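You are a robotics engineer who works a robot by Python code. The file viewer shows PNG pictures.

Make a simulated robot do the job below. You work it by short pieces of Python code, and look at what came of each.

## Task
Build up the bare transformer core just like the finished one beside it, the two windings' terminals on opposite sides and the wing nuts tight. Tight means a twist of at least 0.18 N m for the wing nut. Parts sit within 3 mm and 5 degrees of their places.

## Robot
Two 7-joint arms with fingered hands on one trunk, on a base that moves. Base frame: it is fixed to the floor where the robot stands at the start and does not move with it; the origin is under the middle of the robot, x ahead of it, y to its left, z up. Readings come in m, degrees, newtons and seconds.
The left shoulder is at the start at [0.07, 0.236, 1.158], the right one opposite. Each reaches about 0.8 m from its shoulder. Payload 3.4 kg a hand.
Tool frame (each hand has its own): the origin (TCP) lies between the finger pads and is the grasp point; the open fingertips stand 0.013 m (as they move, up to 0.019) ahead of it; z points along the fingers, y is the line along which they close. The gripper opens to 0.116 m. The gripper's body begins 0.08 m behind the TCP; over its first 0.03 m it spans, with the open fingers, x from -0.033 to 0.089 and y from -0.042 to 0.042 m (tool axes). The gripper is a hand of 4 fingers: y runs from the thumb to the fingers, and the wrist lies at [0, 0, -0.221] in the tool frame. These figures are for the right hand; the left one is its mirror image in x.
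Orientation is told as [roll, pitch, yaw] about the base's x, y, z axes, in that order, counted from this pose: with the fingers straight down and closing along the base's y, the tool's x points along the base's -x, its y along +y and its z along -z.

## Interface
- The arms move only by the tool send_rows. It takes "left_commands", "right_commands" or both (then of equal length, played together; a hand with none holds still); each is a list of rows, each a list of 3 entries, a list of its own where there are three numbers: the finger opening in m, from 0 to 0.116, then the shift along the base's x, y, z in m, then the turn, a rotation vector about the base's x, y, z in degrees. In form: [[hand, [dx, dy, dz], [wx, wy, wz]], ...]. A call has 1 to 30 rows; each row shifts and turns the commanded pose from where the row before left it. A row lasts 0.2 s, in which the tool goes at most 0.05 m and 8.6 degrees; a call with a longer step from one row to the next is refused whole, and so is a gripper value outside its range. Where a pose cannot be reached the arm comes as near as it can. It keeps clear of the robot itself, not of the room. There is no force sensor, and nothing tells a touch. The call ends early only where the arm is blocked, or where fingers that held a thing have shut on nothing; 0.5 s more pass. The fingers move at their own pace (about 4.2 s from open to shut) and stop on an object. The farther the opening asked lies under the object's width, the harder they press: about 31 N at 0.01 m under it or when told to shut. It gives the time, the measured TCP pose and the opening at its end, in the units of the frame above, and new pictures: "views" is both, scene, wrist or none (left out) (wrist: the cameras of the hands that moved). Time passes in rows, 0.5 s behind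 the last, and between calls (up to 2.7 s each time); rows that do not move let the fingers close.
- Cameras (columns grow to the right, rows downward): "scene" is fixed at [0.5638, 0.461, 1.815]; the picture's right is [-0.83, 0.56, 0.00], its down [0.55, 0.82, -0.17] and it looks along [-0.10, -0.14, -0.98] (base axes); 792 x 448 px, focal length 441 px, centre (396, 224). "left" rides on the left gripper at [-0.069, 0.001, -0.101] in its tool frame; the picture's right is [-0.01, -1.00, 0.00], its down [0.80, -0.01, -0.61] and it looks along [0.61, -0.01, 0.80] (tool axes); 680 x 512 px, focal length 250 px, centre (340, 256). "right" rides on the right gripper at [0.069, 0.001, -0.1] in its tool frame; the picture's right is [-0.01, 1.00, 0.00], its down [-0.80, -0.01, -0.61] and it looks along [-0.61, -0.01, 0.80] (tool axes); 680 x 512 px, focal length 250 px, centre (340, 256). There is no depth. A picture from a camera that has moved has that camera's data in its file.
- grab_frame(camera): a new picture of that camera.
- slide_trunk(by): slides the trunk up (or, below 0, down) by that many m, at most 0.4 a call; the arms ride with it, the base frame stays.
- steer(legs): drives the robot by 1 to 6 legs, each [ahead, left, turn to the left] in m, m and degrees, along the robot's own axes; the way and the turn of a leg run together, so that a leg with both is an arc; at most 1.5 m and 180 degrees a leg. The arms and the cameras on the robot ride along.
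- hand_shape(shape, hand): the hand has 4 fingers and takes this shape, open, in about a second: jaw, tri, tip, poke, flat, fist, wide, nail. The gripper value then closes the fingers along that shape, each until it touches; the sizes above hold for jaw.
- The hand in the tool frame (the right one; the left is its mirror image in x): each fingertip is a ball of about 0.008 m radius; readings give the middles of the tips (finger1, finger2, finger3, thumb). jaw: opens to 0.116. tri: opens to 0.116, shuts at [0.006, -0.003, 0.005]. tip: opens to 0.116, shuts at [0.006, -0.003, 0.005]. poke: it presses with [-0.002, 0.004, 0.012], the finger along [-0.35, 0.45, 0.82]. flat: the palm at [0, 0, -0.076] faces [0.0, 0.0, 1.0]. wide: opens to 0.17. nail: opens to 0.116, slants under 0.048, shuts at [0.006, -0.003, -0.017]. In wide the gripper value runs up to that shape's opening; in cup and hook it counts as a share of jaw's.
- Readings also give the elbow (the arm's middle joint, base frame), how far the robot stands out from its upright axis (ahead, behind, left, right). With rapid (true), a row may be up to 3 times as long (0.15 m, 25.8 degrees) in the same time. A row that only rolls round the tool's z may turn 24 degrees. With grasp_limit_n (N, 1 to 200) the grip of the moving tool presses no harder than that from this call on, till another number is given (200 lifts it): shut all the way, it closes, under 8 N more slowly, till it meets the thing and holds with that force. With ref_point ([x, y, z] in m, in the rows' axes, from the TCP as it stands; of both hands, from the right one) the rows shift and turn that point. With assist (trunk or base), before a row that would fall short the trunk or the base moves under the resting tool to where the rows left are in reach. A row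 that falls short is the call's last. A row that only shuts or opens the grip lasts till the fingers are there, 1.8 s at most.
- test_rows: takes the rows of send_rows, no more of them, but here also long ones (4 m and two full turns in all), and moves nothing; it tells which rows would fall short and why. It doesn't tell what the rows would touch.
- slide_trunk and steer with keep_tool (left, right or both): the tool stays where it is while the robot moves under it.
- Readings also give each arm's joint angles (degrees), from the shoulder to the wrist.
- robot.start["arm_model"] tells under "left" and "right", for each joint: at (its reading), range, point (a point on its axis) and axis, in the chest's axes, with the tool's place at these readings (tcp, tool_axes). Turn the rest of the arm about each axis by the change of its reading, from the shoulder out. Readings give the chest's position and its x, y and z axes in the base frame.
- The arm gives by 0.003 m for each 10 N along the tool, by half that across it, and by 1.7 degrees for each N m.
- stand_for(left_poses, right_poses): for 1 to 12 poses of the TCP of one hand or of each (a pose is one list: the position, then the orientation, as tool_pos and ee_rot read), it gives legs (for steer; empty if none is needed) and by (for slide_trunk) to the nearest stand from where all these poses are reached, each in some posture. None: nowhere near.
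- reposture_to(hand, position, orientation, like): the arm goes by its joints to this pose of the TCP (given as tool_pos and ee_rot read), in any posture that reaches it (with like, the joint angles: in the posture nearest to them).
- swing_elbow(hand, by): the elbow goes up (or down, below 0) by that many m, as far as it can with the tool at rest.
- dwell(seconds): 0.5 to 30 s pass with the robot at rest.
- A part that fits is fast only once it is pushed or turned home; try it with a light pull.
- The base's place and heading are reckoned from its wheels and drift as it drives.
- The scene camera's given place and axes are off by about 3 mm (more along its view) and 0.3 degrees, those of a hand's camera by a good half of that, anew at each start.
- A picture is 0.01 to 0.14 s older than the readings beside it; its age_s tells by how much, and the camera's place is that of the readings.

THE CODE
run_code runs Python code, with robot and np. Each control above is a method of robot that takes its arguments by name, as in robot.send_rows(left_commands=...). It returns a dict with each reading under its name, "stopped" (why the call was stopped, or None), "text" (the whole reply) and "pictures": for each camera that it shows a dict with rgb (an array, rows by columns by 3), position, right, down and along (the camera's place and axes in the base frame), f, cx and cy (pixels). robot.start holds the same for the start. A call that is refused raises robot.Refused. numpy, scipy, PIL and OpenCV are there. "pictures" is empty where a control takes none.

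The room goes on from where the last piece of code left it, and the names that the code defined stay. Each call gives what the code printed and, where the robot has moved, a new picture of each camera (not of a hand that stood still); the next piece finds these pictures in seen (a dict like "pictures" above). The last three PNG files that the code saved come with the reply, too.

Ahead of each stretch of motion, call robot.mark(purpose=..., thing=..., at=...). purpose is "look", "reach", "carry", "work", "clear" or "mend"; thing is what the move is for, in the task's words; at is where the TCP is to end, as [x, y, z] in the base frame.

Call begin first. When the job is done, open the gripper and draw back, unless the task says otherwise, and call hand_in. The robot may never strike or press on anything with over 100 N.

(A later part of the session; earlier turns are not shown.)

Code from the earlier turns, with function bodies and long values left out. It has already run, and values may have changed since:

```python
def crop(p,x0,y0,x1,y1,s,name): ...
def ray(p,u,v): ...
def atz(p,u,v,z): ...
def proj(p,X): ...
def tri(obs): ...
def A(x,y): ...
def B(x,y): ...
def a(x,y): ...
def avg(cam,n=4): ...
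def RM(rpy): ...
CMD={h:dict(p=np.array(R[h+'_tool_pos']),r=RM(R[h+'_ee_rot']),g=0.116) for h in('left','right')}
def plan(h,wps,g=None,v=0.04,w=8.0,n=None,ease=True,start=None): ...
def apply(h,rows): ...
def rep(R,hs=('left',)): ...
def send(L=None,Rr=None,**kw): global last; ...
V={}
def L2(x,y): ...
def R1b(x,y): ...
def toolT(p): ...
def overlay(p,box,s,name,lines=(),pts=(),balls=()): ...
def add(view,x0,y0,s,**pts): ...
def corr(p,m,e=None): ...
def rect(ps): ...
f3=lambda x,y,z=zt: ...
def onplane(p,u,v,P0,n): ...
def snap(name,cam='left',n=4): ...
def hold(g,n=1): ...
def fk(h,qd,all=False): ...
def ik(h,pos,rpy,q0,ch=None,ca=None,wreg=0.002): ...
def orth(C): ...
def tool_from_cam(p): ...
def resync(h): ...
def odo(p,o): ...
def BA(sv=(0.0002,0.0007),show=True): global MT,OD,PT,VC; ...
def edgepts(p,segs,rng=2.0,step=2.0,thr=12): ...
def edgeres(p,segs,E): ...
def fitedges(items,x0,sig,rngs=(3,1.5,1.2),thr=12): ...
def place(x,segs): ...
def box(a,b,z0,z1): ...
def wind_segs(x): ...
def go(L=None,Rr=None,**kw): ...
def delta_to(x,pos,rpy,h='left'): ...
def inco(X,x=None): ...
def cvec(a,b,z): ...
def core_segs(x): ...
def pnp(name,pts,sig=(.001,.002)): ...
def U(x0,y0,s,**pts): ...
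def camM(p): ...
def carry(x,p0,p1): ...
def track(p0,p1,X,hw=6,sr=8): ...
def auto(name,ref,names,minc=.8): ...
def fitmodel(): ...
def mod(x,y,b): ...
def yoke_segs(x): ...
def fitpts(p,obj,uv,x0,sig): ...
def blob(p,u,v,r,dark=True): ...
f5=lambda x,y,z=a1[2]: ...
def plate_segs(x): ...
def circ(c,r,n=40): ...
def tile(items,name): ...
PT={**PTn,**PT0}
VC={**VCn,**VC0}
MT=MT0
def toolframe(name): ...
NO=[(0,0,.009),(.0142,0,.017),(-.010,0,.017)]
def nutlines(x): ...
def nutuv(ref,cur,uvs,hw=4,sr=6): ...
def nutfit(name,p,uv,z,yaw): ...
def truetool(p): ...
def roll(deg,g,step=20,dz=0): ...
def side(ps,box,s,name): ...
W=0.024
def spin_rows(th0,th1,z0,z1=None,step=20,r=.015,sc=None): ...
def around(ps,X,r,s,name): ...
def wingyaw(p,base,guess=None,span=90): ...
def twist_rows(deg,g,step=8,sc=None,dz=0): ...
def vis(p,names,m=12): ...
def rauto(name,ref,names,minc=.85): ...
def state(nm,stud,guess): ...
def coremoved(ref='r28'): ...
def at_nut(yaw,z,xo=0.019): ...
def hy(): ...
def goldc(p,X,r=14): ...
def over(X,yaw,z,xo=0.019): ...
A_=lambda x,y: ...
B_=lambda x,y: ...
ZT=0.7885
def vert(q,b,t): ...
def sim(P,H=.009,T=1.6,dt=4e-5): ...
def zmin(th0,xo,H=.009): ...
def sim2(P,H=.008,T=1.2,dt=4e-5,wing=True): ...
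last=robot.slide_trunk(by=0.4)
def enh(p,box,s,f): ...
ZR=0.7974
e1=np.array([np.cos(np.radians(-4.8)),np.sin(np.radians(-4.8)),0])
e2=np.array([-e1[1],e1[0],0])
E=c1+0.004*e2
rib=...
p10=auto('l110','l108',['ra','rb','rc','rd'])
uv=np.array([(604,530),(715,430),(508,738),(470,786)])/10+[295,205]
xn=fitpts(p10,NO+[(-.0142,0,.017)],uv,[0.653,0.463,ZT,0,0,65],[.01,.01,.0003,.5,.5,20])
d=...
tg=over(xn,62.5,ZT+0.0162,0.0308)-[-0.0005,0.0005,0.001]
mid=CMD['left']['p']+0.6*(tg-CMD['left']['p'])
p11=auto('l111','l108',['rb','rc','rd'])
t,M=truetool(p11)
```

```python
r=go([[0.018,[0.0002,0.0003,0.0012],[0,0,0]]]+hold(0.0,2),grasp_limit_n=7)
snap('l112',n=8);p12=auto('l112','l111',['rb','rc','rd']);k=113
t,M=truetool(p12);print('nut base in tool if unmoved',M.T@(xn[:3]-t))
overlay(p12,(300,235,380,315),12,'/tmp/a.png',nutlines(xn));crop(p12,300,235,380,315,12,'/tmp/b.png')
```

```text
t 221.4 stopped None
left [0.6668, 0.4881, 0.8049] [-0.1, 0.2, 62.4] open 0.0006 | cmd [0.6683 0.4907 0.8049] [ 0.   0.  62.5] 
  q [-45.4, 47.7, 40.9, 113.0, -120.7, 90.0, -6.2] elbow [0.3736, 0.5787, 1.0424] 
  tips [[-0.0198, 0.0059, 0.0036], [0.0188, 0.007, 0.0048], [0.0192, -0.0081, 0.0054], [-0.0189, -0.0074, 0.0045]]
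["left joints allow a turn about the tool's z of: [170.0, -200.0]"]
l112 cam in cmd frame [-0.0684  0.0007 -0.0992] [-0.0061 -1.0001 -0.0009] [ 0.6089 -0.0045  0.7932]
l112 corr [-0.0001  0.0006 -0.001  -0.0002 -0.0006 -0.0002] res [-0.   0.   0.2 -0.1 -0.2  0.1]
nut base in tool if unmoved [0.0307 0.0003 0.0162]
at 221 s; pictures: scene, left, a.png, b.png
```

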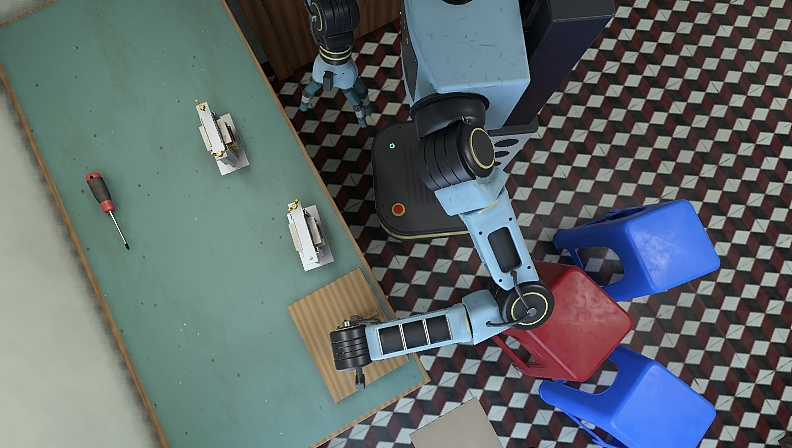

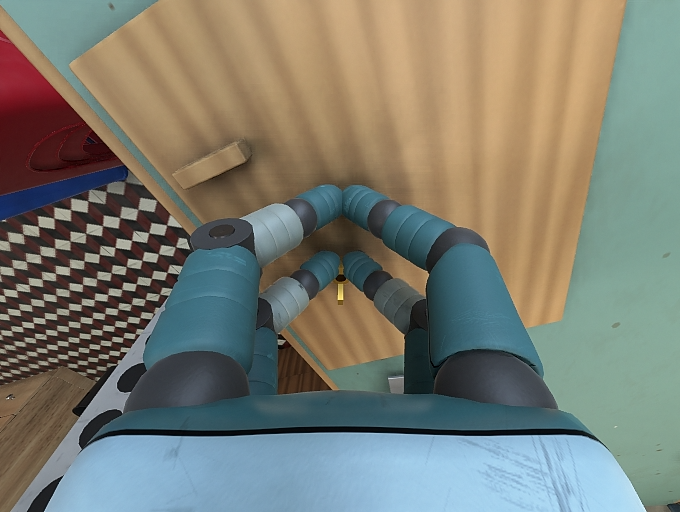

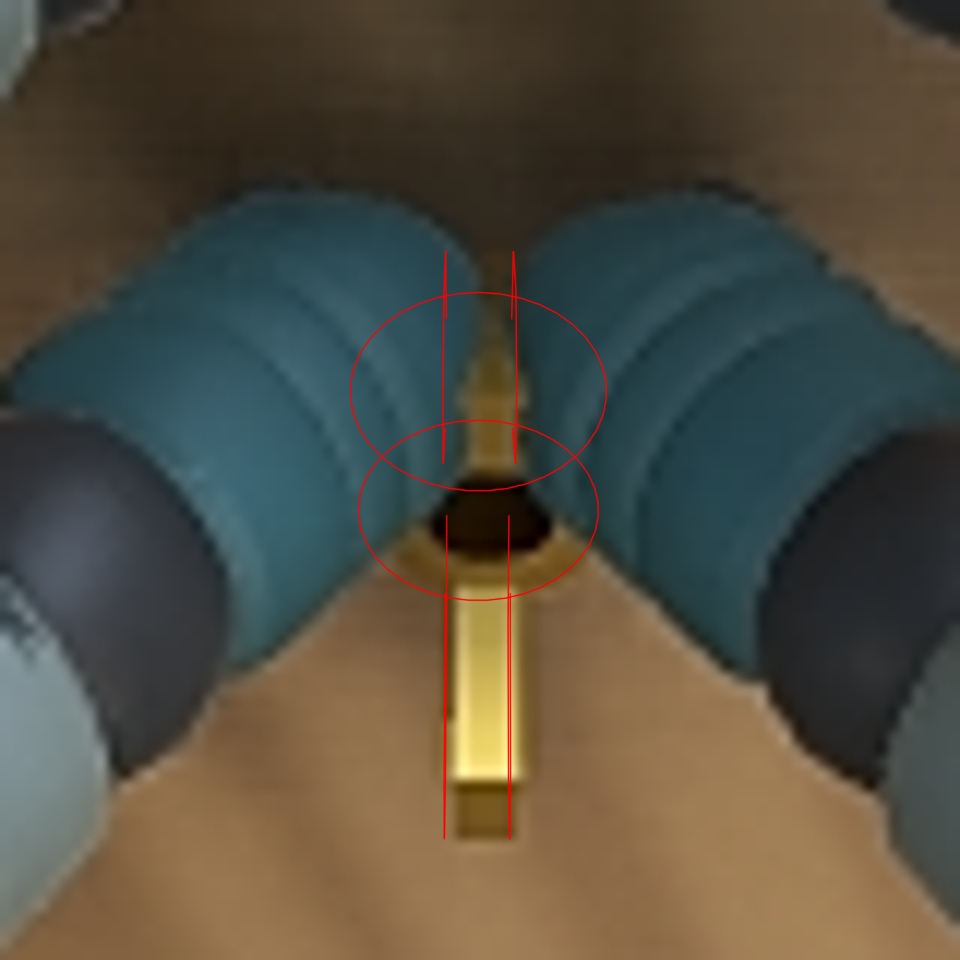

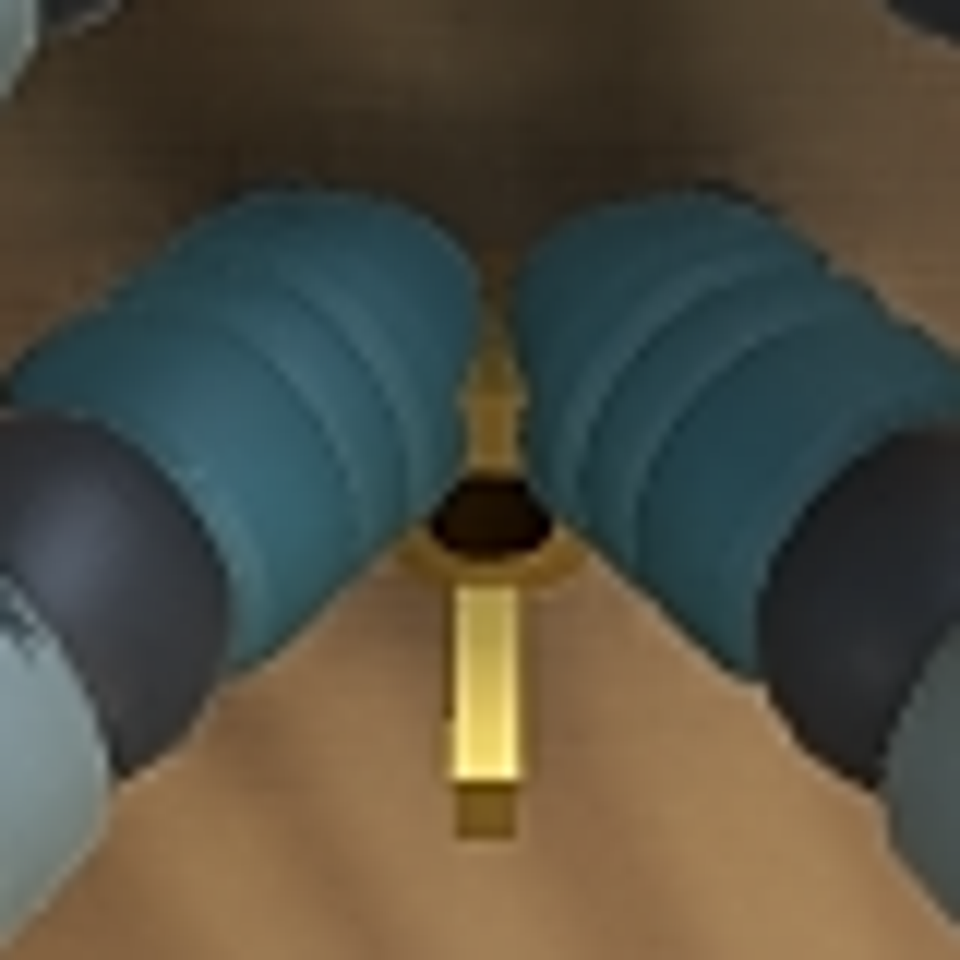

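```python
tg=over(PT['st2'],-20,0.924,0.0307)
robot.mark(purpose='carry',thing='wing nut',at=over(PT['st2'],-20,0.889,0.0307).tolist())
r=go([[0.0,[0,0,.004],[0,0,0]],[0.0,[0,0,.008],[0,0,0]],[0.0,[0,0,.008],[0,0,0]]])
p13=snap('l113');NUV=[(300+490/12,235+525/12),(300+486/12,235+781/12)];s_=nutuv(p12,p13,NUV,hw=3);print(s_)
assert all(abs(a)<1.5 and abs(b)<1.5 for a,b,c in s_)
L=plan('left',[((0.68,0.43,0.90),[0,0,30]),(tg,[0,0,-20])],g=0.0,v=0.03)
r=go(L)
p14=snap('l114',n=8);k=115;print(nutuv(p12,p14,NUV,hw=3))
overlay(p14,(295,210,385,310),10,'/tmp/a.png',pts=[PT['st2']])
overlay(p14,(0,0,680,400),2,'/tmp/b.png',pts=[PT[n] for n in('b1','b2','b3','b4','s1','s2','s3','s4','s5','s6','sw','sw2','st1','st2')])
print({n:np.round(proj(p14,PT[n])).tolist() for n in('b1','b2','b3','b4','s1','s2','s3','s4','s5','s6','sw','sw2','st1','st2')})
```

```text
t 222.5 stopped None
left [0.6649, 0.4898, 0.8254] [-0.2, 0.2, 62.4] open 0.0011 | cmd [0.6683 0.4907 0.8249] [ 0.   0.  62.5] 
  q [-46.2, 47.6, 44.5, 115.2, -119.2, 93.2, -5.9] elbow [0.3705, 0.5813, 1.0446] 
  tips [[-0.0198, 0.0059, 0.0036], [0.0188, 0.007, 0.0048], [0.0194, -0.0091, 0.0047], [-0.0189, -0.0074, 0.0045]]
["left joints allow a turn about the tool's z of: [170.0, -200.0]"]
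l113 cam in cmd frame [-0.0677  0.002  -0.0996] [-0.0078 -1.     -0.0027] [ 0.6098 -0.007   0.7925]
[(np.float64(0.2), np.float64(0.2), 0.95), (np.float64(0.2), np.float64(0.0), 0.99)]
t 225.4 stopped None
left [0.6847, 0.2827, 0.9245] [0.0, 0.0, -20.2] open 0.0012 | cmd [0.6874 0.2838 0.924 ] [  0.   0. -20.] 
  q [-37.4, 100.3, 28.5, 124.1, -88.5, 77.7, -42.5] elbow [0.5455, 0.5448, 1.2125] 
  tips [[-0.0198, 0.0059, 0.0036], [0.0188, 0.007, 0.0048], [0.0194, -0.0091, 0.0047], [-0.0189, -0.0074, 0.0045]]
["left joints allow a turn about the tool's z of: [130.0, -210.0]"]
l114 cam in cmd frame [-0.068  -0.0013 -0.1005] [-0.0058 -1.      0.0001] [ 0.6062 -0.0034  0.7953]
[(np.float64(0.8), np.float64(0.0), 0.92), (np.float64(0.2), np.float64(5.0), 0.96)]
{'b1': [468.0, 207.0], 'b2': [483.0, 134.0], 'b3': [332.0, 221.0], 'b4': [321.0, 153.0], 's1': [328.0, 240.0], 's2': [369.0, 219.0], 's3': [306.0, 222.0], 's4': [433.0, 99.0], 's5': [493.0, 87.0], 's6': [444.0, 23.0], 'sw': [287.0, 146.0], 'sw2': [783.0, -471.0], 'st1': [516.0, 223.0], 'st2': [338.0, 240.0]}
at 225 s; pictures: scene, left, a.png, b.png
```

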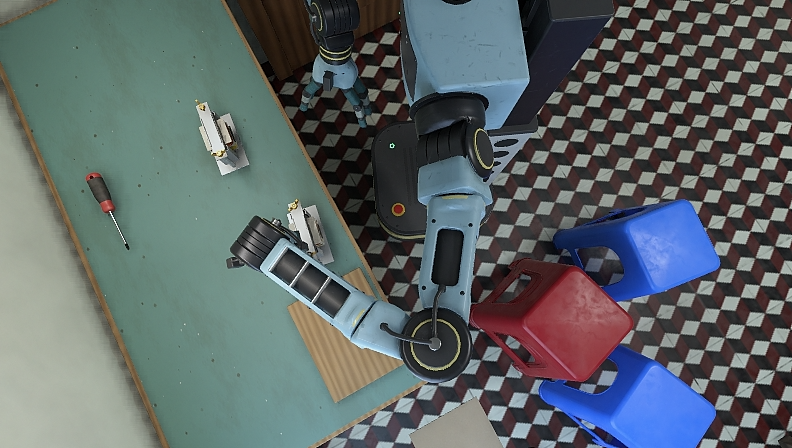

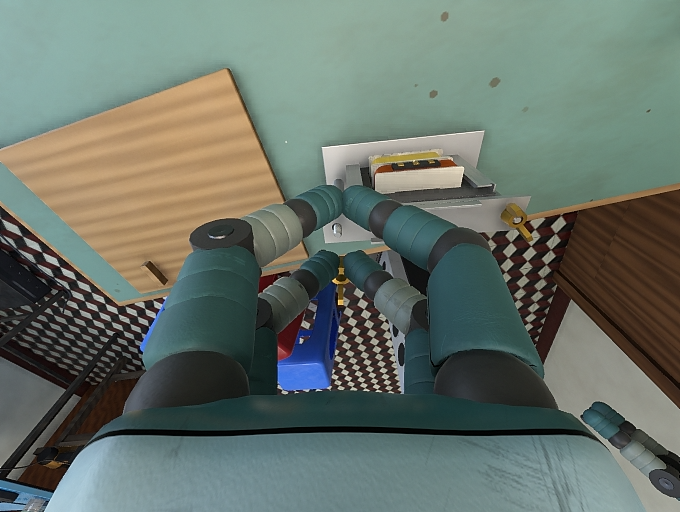

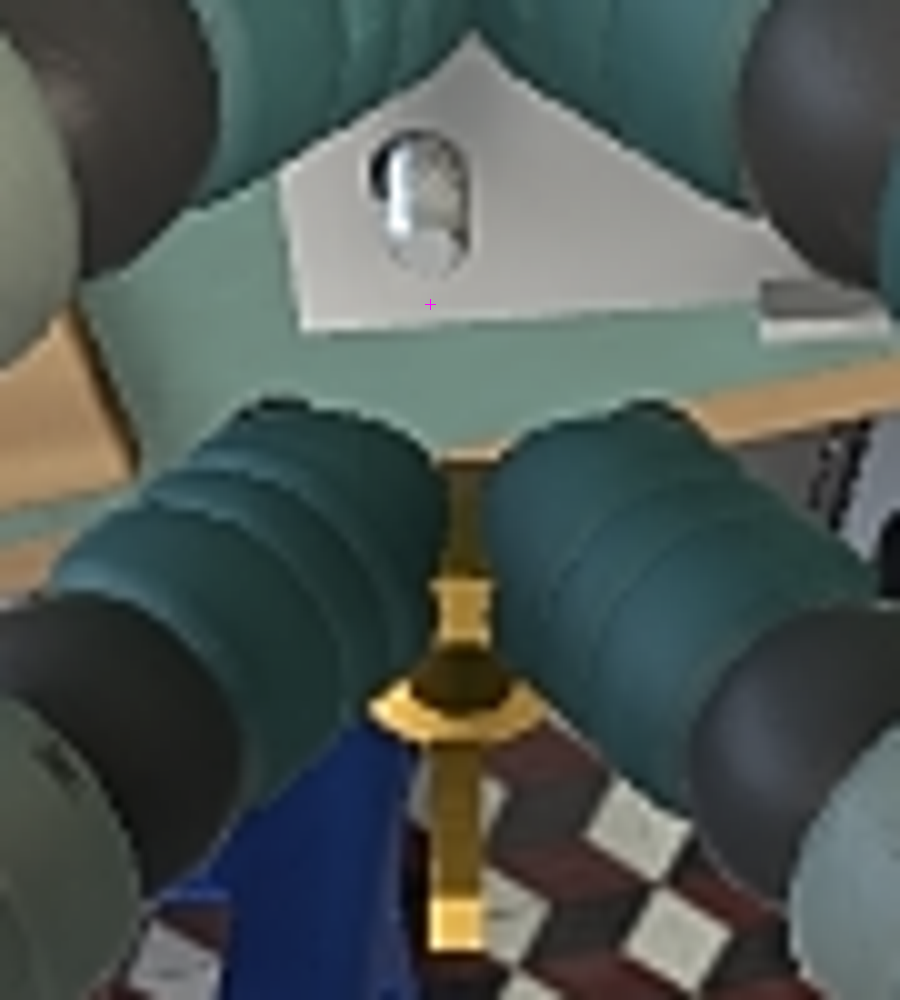

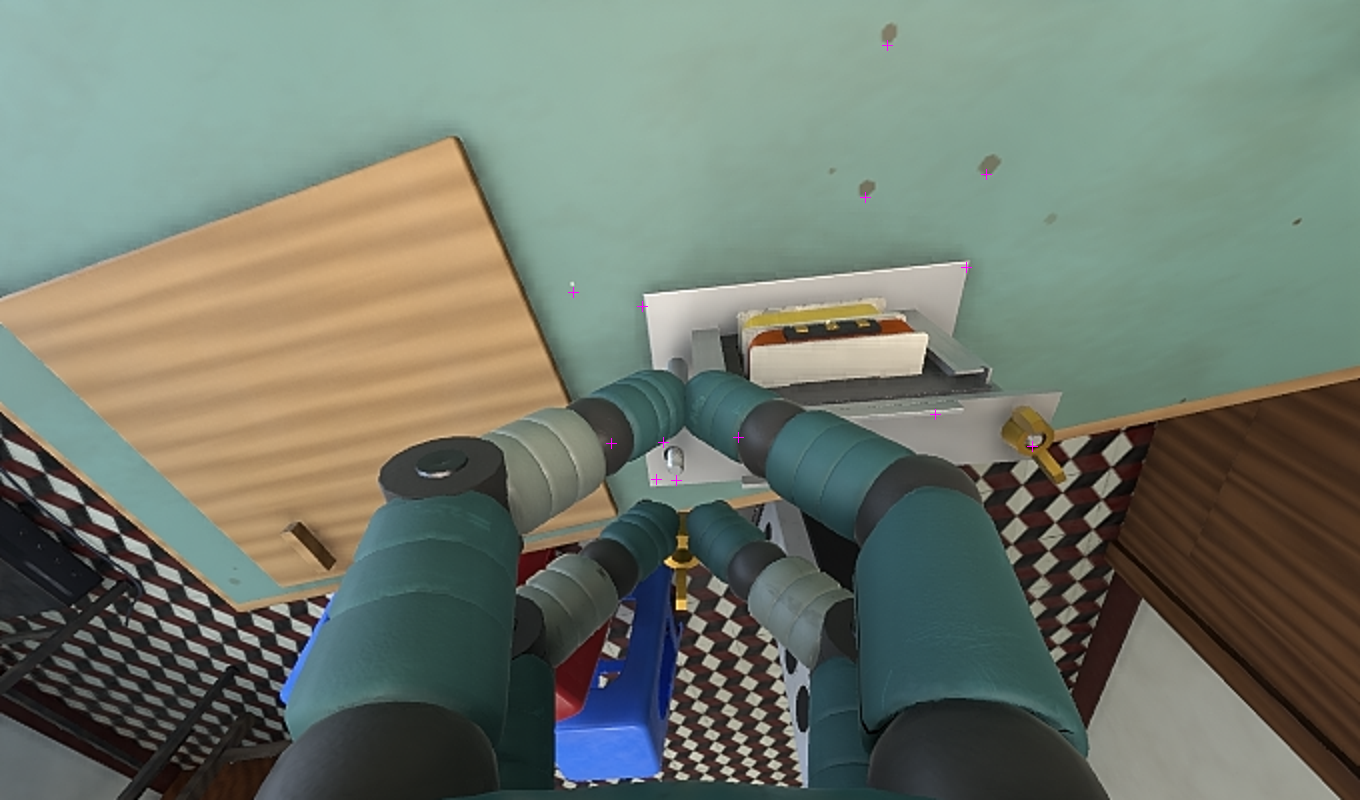

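```python
def pw(p,u,v):
    q=dict(p);q['rgb']=255-p['rgb'];g=p['rgb'].astype(float).mean(2)[v-3:v+4,u-3:u+4];w=np.clip(g-np.median(g)-5,0,None);Y,X=np.mgrid[v-3:v+4,u-3:u+4]+.5;return np.array([(w*X).sum(),(w*Y).sum()])/w.sum()
ob={'s4':blob(p14,433.5,94,7),'s5':blob(p14,494.5,82,8),'s6':blob(p14,444.5,16.5,8),'sw':pw(p14,286,142)};print(ob)
p14=pnp('l114',[(PT[n],*uv) for n,uv in ob.items()],sig=(.003,.003))
S2=atz(p14,295+434/10,210+252/10,PT['st2'][2]);print('st2 new',S2,'old',PT['st2'])
around([p14],PT['b4'],12,20,'/tmp/a.png');around([p14],PT['b2'],12,20,'/tmp/b.png');enh(p14,(322,215,352,245),30,'/tmp/c.png')
print(PT['b4'],PT['b2'])
```

```text
{'s4': array([433.4803,  94.1093]), 's5': array([494.7831,  82.3972]), 's6': array([444.6644,  16.6834]), 'sw': array([286.1292, 141.9864])}
l114 corr [ 0.0003  0.0027  0.0017 -0.0004 -0.0003 -0.0013] res [ 0.1  0.2 -0.3  0.   0.1 -0.3  0.1  0.1]
st2 new [0.6593 0.2935 0.878 ] old [0.6586 0.2943 0.878 ]
(np.int64(308), np.int64(137)) (np.int64(472), np.int64(117)) [0.6959 0.2978 0.7853] [0.6634 0.1581 0.7855]
at 225 s; pictures: a.png, b.png, c.png
```

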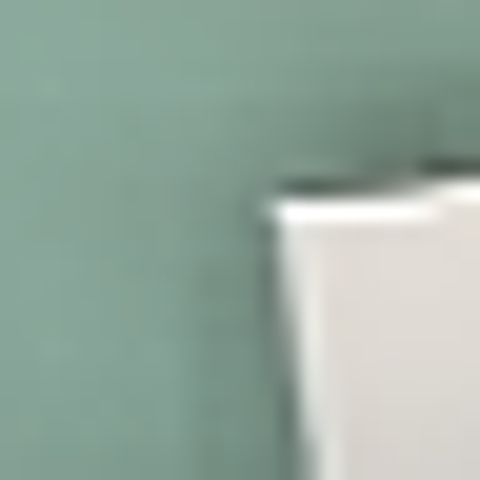

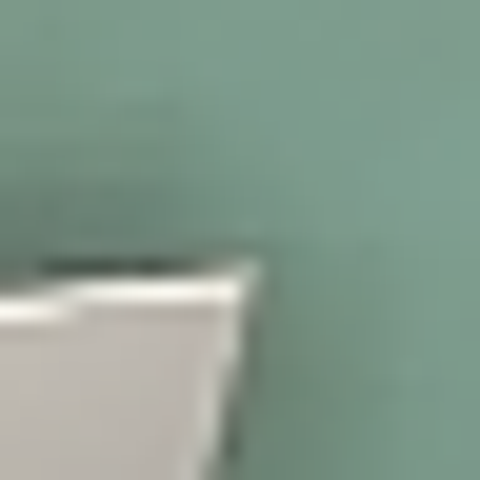

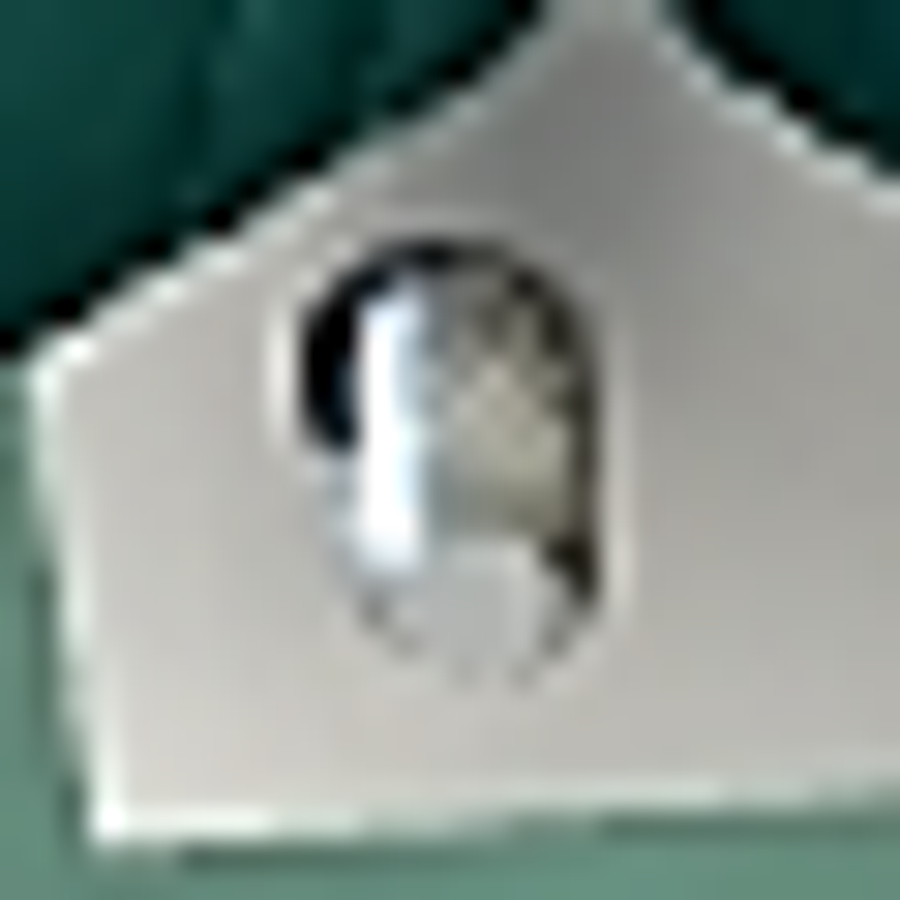

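```python
n4=atz(p14,308+270/20,137+200/20,.7854);n2=atz(p14,472+255/20,117+268/20,.7854)
an=lambda v:np.degrees(np.arctan2(v[1],v[0]));da=an(n4-n2)-an(PT['b4']-PT['b2']);print(da,np.linalg.norm(n4-n2),np.linalg.norm(PT['b4']-PT['b2']))
m0,m1=(PT['b4']+PT['b2'])/2,(n4+n2)/2;PT0=dict(PT)
for n in('b1','b2','b3','b4','st1','st2'): PT[n]=m1+RM([0,0,da]).apply(PT0[n]-m0)
PT['b4'],PT['b2']=n4,n2
S2=atz(p14,337.9,235.4,0.8782);print(PT['st1'],PT['st2'],S2)
# nut in hand
xh=xn.copy();t,M=truetool(p12);xh[:3]+=M@[0,-.0008,0];xh=carry(xh,p12,p14)
uv=np.array([(461,686),(457,895),(457,951),(467,578)])/10+[295,210]
xh=fitpts(p14,[(0,0,.009),(-.010,0,.017),(-.0142,0,.017),(.0142,0,.017)],uv,xh,[.001,.001,.0003,3,2,4]);print(xh)
t,M=truetool(p14);NB=M.T@(xh[:3]-t);print('base in tool',NB,'stud in tool',M.T@(S2-t),M.T@(PT['st2']-t))
overlay(p14,(310,215,370,310),10,'/tmp/a.png',nutlines(xh)+[circ(S2,.0022),circ(S2-[0,0,.001],.003),circ(S2-[0,0,.0087],.003)])
```

```text
-1.0374215505915458 0.1430860779465748 0.1434709679193773
[0.6315 0.1778 0.8786] [0.6603 0.2938 0.878 ] [0.6594 0.2939 0.8782]
 res [ 0.  -0.6  0.1  0.6 -0.1 -0.  -0.   0.1]
[  0.6541   0.2934   0.9077  -0.0209   0.3413 -20.6547]
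base in tool [ 0.0309 -0.0004  0.0163] stud in tool [0.0262 0.0018 0.0458] [0.0253 0.0021 0.046 ]
at 225 s; pictures: a.png
```

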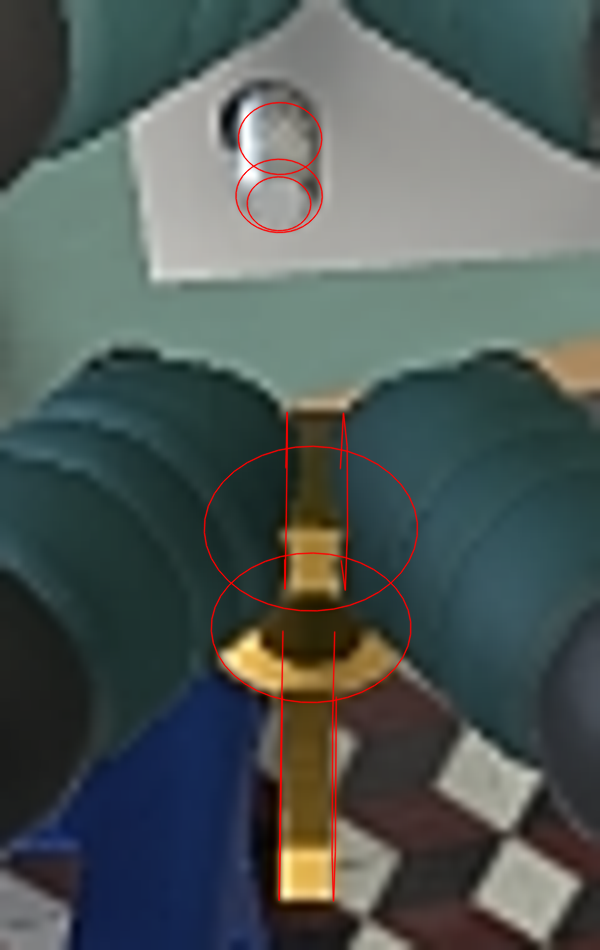

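```python
q99=corr(V['l99'],MT['left']);pts=[]
for n in('s4','s5','s6','sw','b2','b4'):
    uv,c=track(p14,q99,PT[n]);print(n,round(c,2),end=' ')
    if c>.8: pts.append((PT[n],*uv))
q99=pnp('l99',pts,sig=(.003,.003))
overlay(q99,(160,207,190,237),24,'/tmp/a.png',[circ(S2,.0022),circ(S2-[0,0,.0087],.003)])
u,v=proj(p14,PT['st1']).astype(int);overlay(p14,(u-15,v-15,u+15,v+15),24,'/tmp/b.png',[circ(PT['st1'],.0022),circ(PT['st1']-[0,0,.0005],.0058)])
u,v=proj(q99,PT['st1']).astype(int);overlay(q99,(u-15,v-15,u+15,v+15),24,'/tmp/c.png',[circ(PT['st1'],.0022),circ(PT['st1']-[0,0,.0005],.0058)])
```

```text
s4 0.99 s5 0.99 s6 0.99 sw 0.97 b2 0.97 b4 0.97 l99 corr [ 0.0007  0.0017  0.002  -0.0013 -0.0012  0.0008] res [-0.   0.   0.2 -0.   0.2  0.1  0.1  0.1 -0.3 -0.2 -0.3 -0. ]
at 225 s; pictures: a.png, b.png, c.png
```

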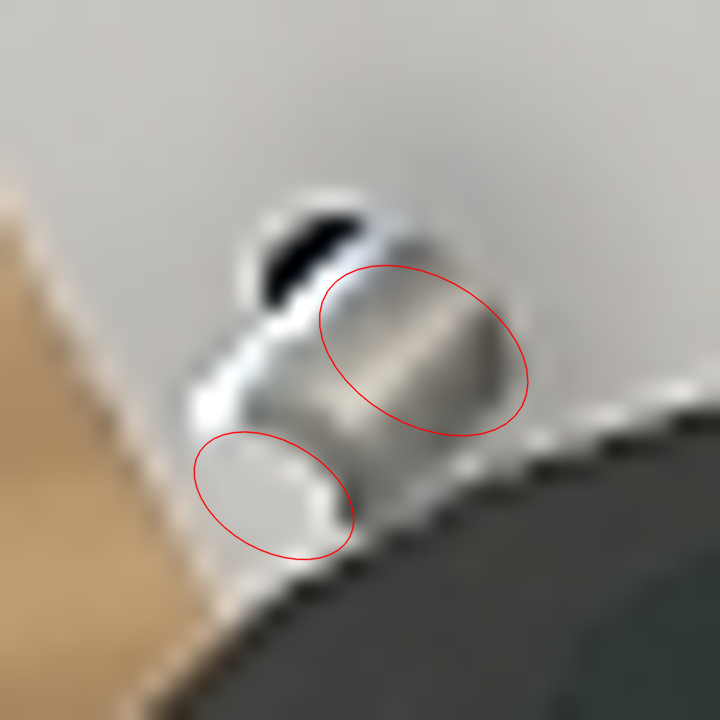

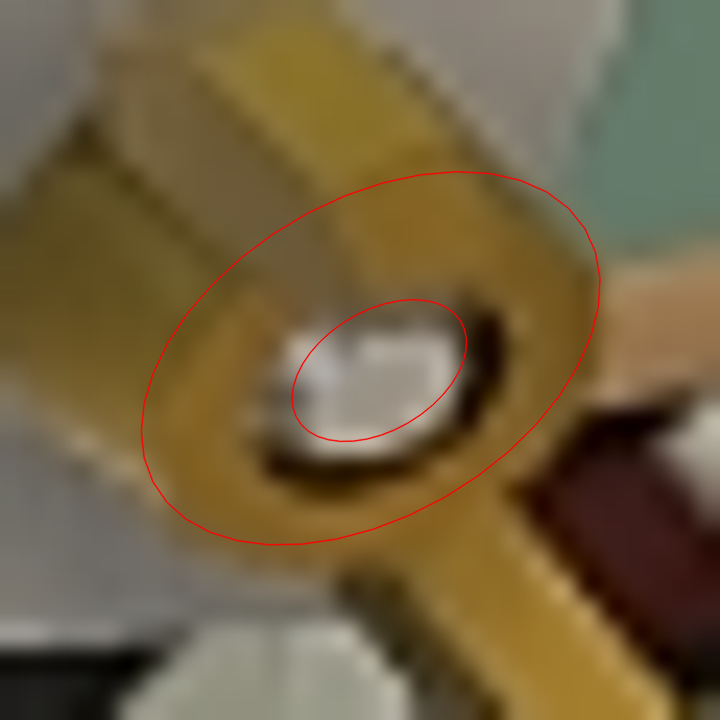

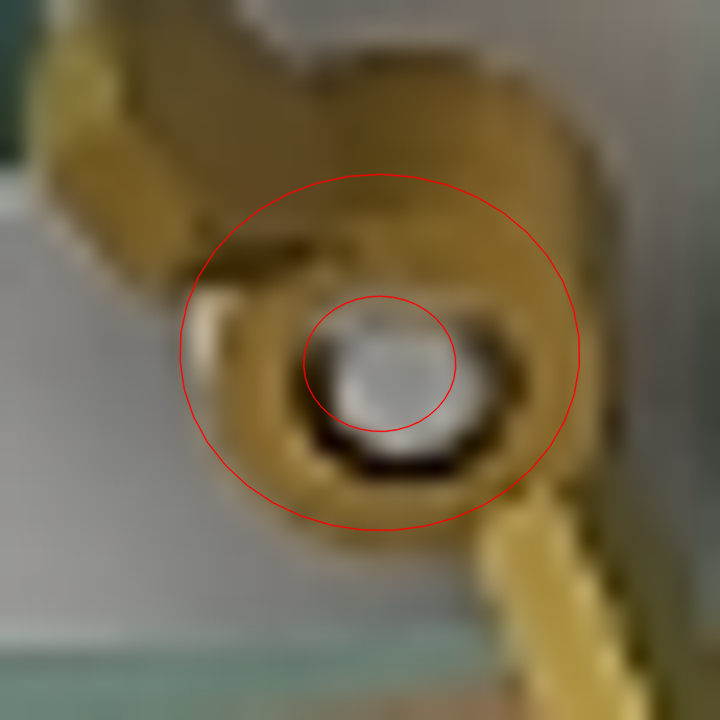

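```python
S2,res=tri([(p14,337.9,235.4),(q99,160+256/24,207+489/24)]);print(S2,res);PT['st2']=S2
F2=['s4','s5','sw','b2','b4']
def nutoff(nm):
    snap(nm,n=6);p=corr(V[nm],MT['left']);pts=[]
    for n in F2:
        uv,c=track(VC['l114'],p,PT[n],sr=10)
        if c>.8: pts.append((PT[n],*uv))
        else: print('skip',n,c)
    p=pnp(nm,pts,sig=(.003,.002));t,M=truetool(p);d=t+M@NB-PT['st2'];print('nut base - stud top',d,'tool z',M[:,2],nutuv(p14,p,NUV,hw=3));return p,d
d=S2+[0,0,0.003]-xh[:3]
r=go(plan('left',[(CMD['left']['p']+d,None)],g=0.0,v=0.008))
p15,d=nutoff('l115');k=116
side([p14,p15],(310,225,370,310),10,'/tmp/a.png')
```

```text
[0.6599 0.2937 0.8789] [array([ 0. , -0.1]), array([0. , 0.1])]
t 226.8 stopped None
left [0.6907, 0.2833, 0.8997] [0.0, 0.0, -20.1] open 0.0012 | cmd [0.6931 0.284  0.8982] [  0.   0. -20.] 
  q [-41.6, 103.1, 26.8, 121.7, -89.7, 71.7, -42.9] elbow [0.5509, 0.5388, 1.2144] 
  tips [[-0.0198, 0.0059, 0.0036], [0.0188, 0.007, 0.0048], [0.0194, -0.0091, 0.0047], [-0.0189, -0.0074, 0.0045]]
["left joints allow a turn about the tool's z of: [130.0, -210.0]"]
l115 cam in cmd frame [-0.0679  0.0005 -0.1   ] [-0.0054 -0.9999  0.0004] [ 0.6068 -0.003   0.7949]
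l115 corr [ 0.0019  0.0023  0.0005 -0.0004  0.001  -0.0011] res [-0.1 -0.  -0.1 -0.1  0.1 -0.   0.1  0.1  0.   0.2]
nut base - stud top [ 0.0008 -0.0002  0.0034] tool z [ 0.0012 -0.0004 -1.    ] [(np.float64(0.0), np.float64(0.0), 0.97), (np.float64(0.0), np.float64(0.0), 0.98)]
at 227 s; pictures: scene, left, a.png
```

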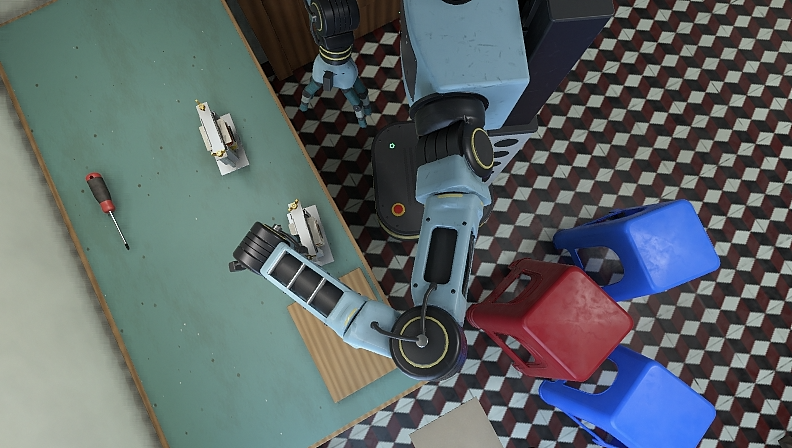

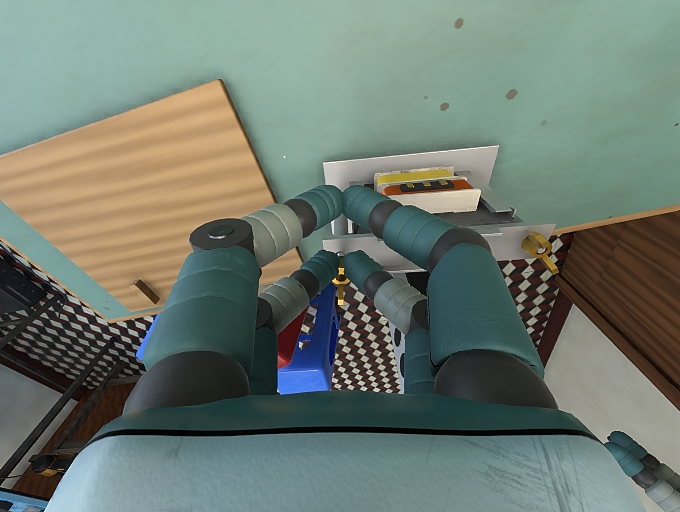

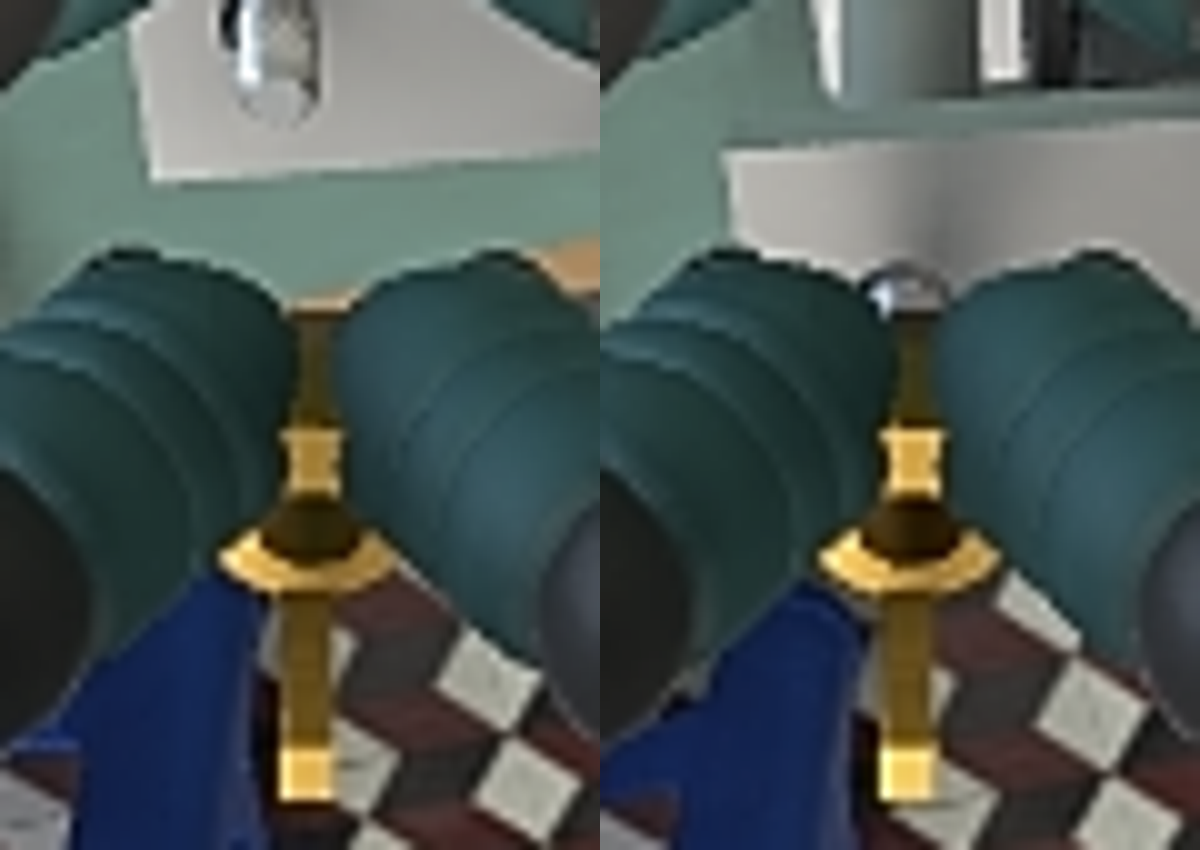

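```python
r=go([[0.0,[-0.0008,0.0002,-0.002],[0,0,0]],[0.0,[0,0,-0.0018],[0,0,0]]])
p16,d=nutoff('l116');k=117
s_=nutuv(p14,p16,NUV,hw=3)
if np.linalg.norm(d[:2])<0.0009 and all(abs(a)<.7 and abs(b)<.7 for a,b,c in s_):
    r=go([[0.0,[-d[0]*.7,-d[1]*.7,-0.0013],[0,0,0]],[0.0,[0,0,-0.0013],[0,0,0]]])
    p17,d=nutoff('l117');k=118
    side([p16,p17],(310,225,370,310),10,'/tmp/a.png')
```

```text
t 227.5 stopped None
left [0.6892, 0.284, 0.8965] [0.0, 0.0, -20.1] open 0.0012 | cmd [0.6923 0.2842 0.8944] [  0.   0. -20.] 
  q [-41.9, 103.1, 26.6, 121.8, -90.1, 71.3, -42.7] elbow [0.552, 0.5382, 1.2138] 
  tips [[-0.0198, 0.0059, 0.0036], [0.0188, 0.007, 0.0048], [0.0194, -0.0091, 0.0047], [-0.0189, -0.0074, 0.0045]]
["left joints allow a turn about the tool's z of: [130.0, -210.0]"]
l116 cam in cmd frame [-0.0685 -0.0004 -0.101 ] [-0.006  -1.     -0.0001] [ 0.608  -0.0038  0.794 ]
l116 corr [ 0.0003  0.0024  0.0012 -0.0002  0.0005 -0.0007] res [-0.1 -0.1  0.  -0.2  0.1 -0.  -0.1  0.2 -0.   0.2]
nut base - stud top [0.0001 0.0006 0.0002] tool z [-0.0002 -0.0003 -1.    ] [(np.float64(0.0), np.float64(0.0), 0.99), (np.float64(0.0), np.float64(0.0), 0.98)]
t 228.2 stopped None
left [0.6892, 0.2846, 0.8929] [0.0, 0.0, -20.1] open 0.0012 | cmd [0.6922 0.2838 0.8918] [  0.   0. -20.] 
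  q [-42.2, 103.3, 26.4, 121.7, -90.3, 70.7, -42.6] elbow [0.552, 0.5388, 1.2168] 
  tips [[-0.0198, 0.0059, 0.0036], [0.0188, 0.007, 0.0048], [0.0194, -0.0091, 0.0047], [-0.0189, -0.0074, 0.0045]]
["left joints allow a turn about the tool's z of: [130.0, -210.0]"]
l117 cam in cmd frame [-0.0664  0.0002 -0.1001] [-0.0083 -1.     -0.0003] [ 0.6064 -0.0053  0.7952]
l117 corr [ 0.0005  0.0013 -0.0002 -0.0002  0.0001  0.0005] res [-0.1 -0.  -0.  -0.1  0.  -0.1  0.1  0.1 -0.   0. ]
nut base - stud top [ 0.0001  0.0004 -0.0031] tool z [ 0.0016 -0.0015 -1.    ] [(np.float64(-0.2), np.float64(-0.2), 0.94), (np.float64(0.0), np.float64(0.0), 0.97)]
at 228 s; pictures: scene, left, a.png
```

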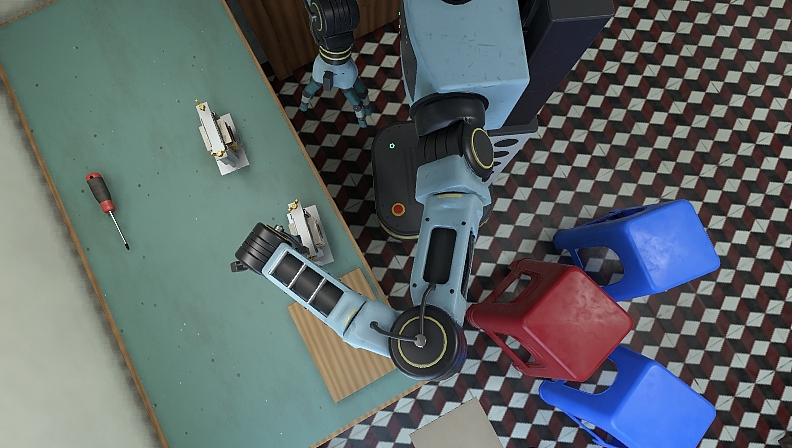

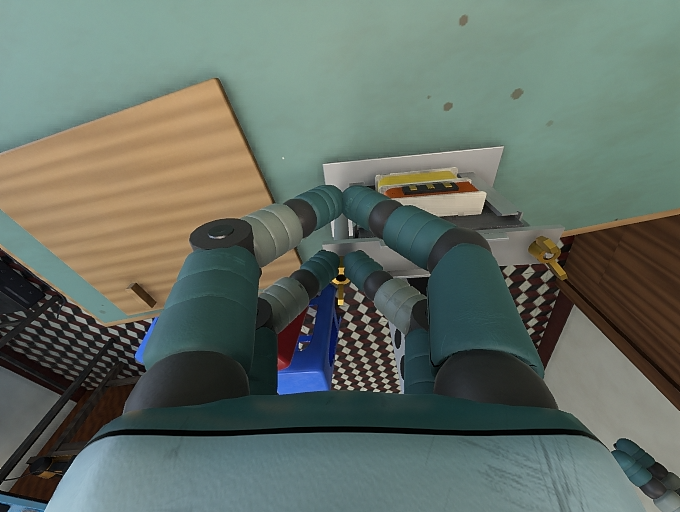

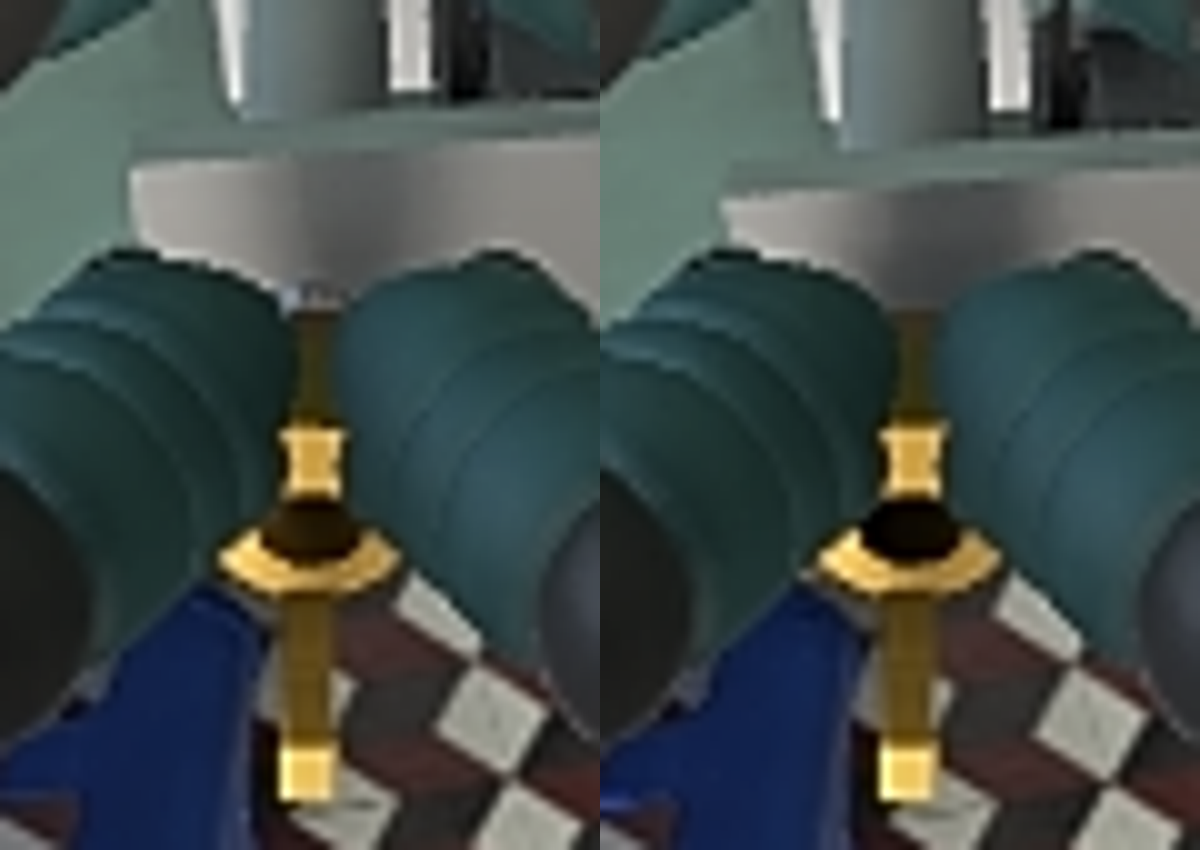

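```python
r=go([[0.0,[0,-0.0002,-0.0012],[0,0,0]],[0.0,[0,0,-0.0011],[0,0,0]]])
p18,d=nutoff('l118')
r=go(hold(W,1))
p19,d=nutoff('l119');k=120
side([p18,p19],(310,225,370,310),10,'/tmp/a.png')
xs=np.r_[PT['st2']-[0,0,.0052],0,0,-20.6]
overlay(p19,(310,235,370,315),12,'/tmp/b.png',nutlines(xs)+[circ(PT['st2'],.0022)])
print(W)
for n in sorted([n for n in V if n[0]=='l' and 48<=int(n[1:])<=80],key=lambda n:int(n[1:])): print(n,V[n]['cmd'][0],np.round(V[n]['cmd'][1].as_euler('xyz',degrees=True)[2]),V[n]['rd']['left_tool_pos'],V[n]['rd']['left_opening'],V[n]['rd']['clock'])
```

```text
t 228.9 stopped None
left [0.6897, 0.2836, 0.8905] [-0.1, 0.0, -20.1] open 0.0012 | cmd [0.6922 0.2836 0.8895] [  0.   0. -20.] 
  q [-42.7, 103.6, 26.3, 121.6, -90.5, 70.1, -42.5] elbow [0.5515, 0.5376, 1.2179] 
  tips [[-0.0198, 0.0059, 0.0036], [0.0188, 0.007, 0.0048], [0.0194, -0.0091, 0.0047], [-0.0189, -0.0074, 0.0045]]
["left joints allow a turn about the tool's z of: [130.0, -210.0]"]
l118 cam in cmd frame [-0.0671 -0.0002 -0.1008] [-0.0074 -1.     -0.0019] [ 0.6055 -0.0059  0.7958]
l118 corr [ 0.      0.0018  0.001  -0.0001  0.0002 -0.0002] res [-0.1 -0.1  0.  -0.2  0.   0.  -0.1  0.2  0.1  0. ]
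nut base - stud top [-0.0003  0.0003 -0.0054] tool z [ 0.0022 -0.003  -1.    ] [(np.float64(0.0), np.float64(-0.2), 0.93), (np.float64(0.5), np.float64(0.0), 0.92)]
t 229.9 stopped None
left [0.6899, 0.2837, 0.8905] [0.0, 0.0, -20.1] open 0.0239 | cmd [0.6922 0.2836 0.8895] [  0.   0. -20.] 
  q [-42.7, 103.6, 26.3, 121.6, -90.5, 70.1, -42.5] elbow [0.5515, 0.5376, 1.2179] 
  tips [[-0.0189, 0.0202, 0.005], [0.0198, 0.0205, 0.0044], [0.0195, -0.0201, 0.0048], [-0.0192, -0.0203, 0.0046]]
["left joints allow a turn about the tool's z of: [130.0, -210.0]"]
l119 cam in cmd frame [-0.0671 -0.0001 -0.1008] [-0.007  -1.     -0.0017] [ 0.6055 -0.0057  0.7959]
l119 corr [-0.      0.0016  0.0012 -0.0003  0.0003 -0.0004] res [ 0.  -0.1 -0.1 -0.1  0.1 -0.   0.1  0.2 -0.1  0.1]
nut base - stud top [-0.0001  0.0005 -0.0057] tool z [ 0.0021 -0.0029 -1.    ] [(np.float64(-0.2), np.float64(0.3), 0.87), (np.float64(0.7), np.float64(0.5), 0.92)]
0.024
l48 [0.6256 0.18   0.898 ] 160.0 [0.6256, 0.179, 0.9001] 0.0008 105.1
l49 [0.6257 0.1797 0.8925] 160.0 [0.6257, 0.1783, 0.8943] 0.0008 106.2
l50 [0.6264 0.1806 0.8863] 160.0 [0.6269, 0.1806, 0.8872] 0.0008 108.0
l51 [0.6207 0.1727 0.8868] 160.0 [0.6199, 0.1736, 0.8878] 0.0242 109.4
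l52 [0.5936 0.1601 0.8868] 160.0 [0.5947, 0.1576, 0.8896] 0.0237 111.9
l53 [0.5936 0.1601 0.8868] 160.0 [0.5947, 0.1576, 0.8896] 0.0237 111.9
l54 [0.6207 0.1727 0.8868] 160.0 [0.619, 0.1719, 0.8881] 0.0244 115.7
l55 [0.6207 0.1727 0.886 ] 160.0 [0.6207, 0.1734, 0.8879] 0.0246 120.2
l56 [0.5947 0.1727 0.8855] 160.0 [0.5935, 0.1703, 0.8884] 0.0241 123.7
l57 [0.6077 0.1802 0.8853] 160.0 [0.6068, 0.1788, 0.888] 0.0245 125.4
l58 [0.6207 0.1727 0.8851] 160.0 [0.6193, 0.1722, 0.8895] 0.0243 126.8
l59 [0.65   0.1711 0.8835] 160.0 [0.6513, 0.1698, 0.8879] 0.0173 129.2
l60 [0.65   0.1711 0.881 ] 160.0 [0.6509, 0.1696, 0.8883] 0.0039 131.2
l61 [0.6439 0.1628 0.881 ] 128.0 [0.6442, 0.1612, 0.8879] 0.0034 132.6
l62 [0.6439 0.1628 0.881 ] 128.0 [0.6427, 0.1602, 0.8845] 0.0151 133.9
l63 [0.6435 0.1633 0.8802] 128.0 [0.6448, 0.1616, 0.8847] 0.01 134.9
l64 [0.6339 0.1595 0.8802] 96.0 [0.6337, 0.1582, 0.8834] 0.0103 136.4
l65 [0.6287 0.1596 0.8802] 80.0 [0.6281, 0.158, 0.8838] 0.0101 137.4
l66 [0.6238 0.1612 0.8802] 64.0 [0.6244, 0.1612, 0.883] 0.0103 138.5
l67 [0.6195 0.1642 0.8802] 48.0 [0.6211, 0.1633, 0.8839] 0.0116 139.5
l68 [0.6161 0.1681 0.8802] 32.0 [0.6172, 0.1667, 0.8839] 0.0113 140.6
l69 [0.614  0.1729 0.8802] 16.0 [0.6143, 0.1714, 0.8834] 0.0095 141.6
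l70 [0.6133 0.1781 0.8802] -0.0 [0.6137, 0.1764, 0.8829] 0.0108 142.7
l71 [0.614  0.1832 0.8802] -16.0 [0.6151, 0.1814, 0.8839] 0.0095 143.6
l72 [0.6161 0.188  0.8802] -32.0 [0.6157, 0.1868, 0.8828] 0.0091 144.7
l73 [0.6195 0.1919 0.8802] -48.0 [0.6197, 0.1911, 0.8837] 0.009 145.5
l74 [0.6466 0.1647 0.8802] -42.0 [0.6474, 0.1644, 0.8827] 0.0171 148.6
l75 [0.6408 0.1604 0.8802] -64.0 [0.6416, 0.1591, 0.8823] 0.0097 150.4
l76 [0.6358 0.1587 0.8802] -80.0 [0.636, 0.1577, 0.8837] 0.0104 151.5
l77 [0.6305 0.1586 0.8802] -96.0 [0.6324, 0.1582, 0.8836] 0.0096 152.5
l78 [0.6254 0.1598 0.8802] -112.0 [0.626, 0.1593, 0.8823] 0.01 153.4
l79 [0.6208 0.1625 0.8802] -128.0 [0.6211, 0.1618, 0.8829] 0.0095 154.3
l80 [0.6171 0.1663 0.8802] -144.0 [0.6174, 0.1662, 0.8829] 0.0096 155.3
at 230 s; pictures: scene, left, a.png, b.png
```

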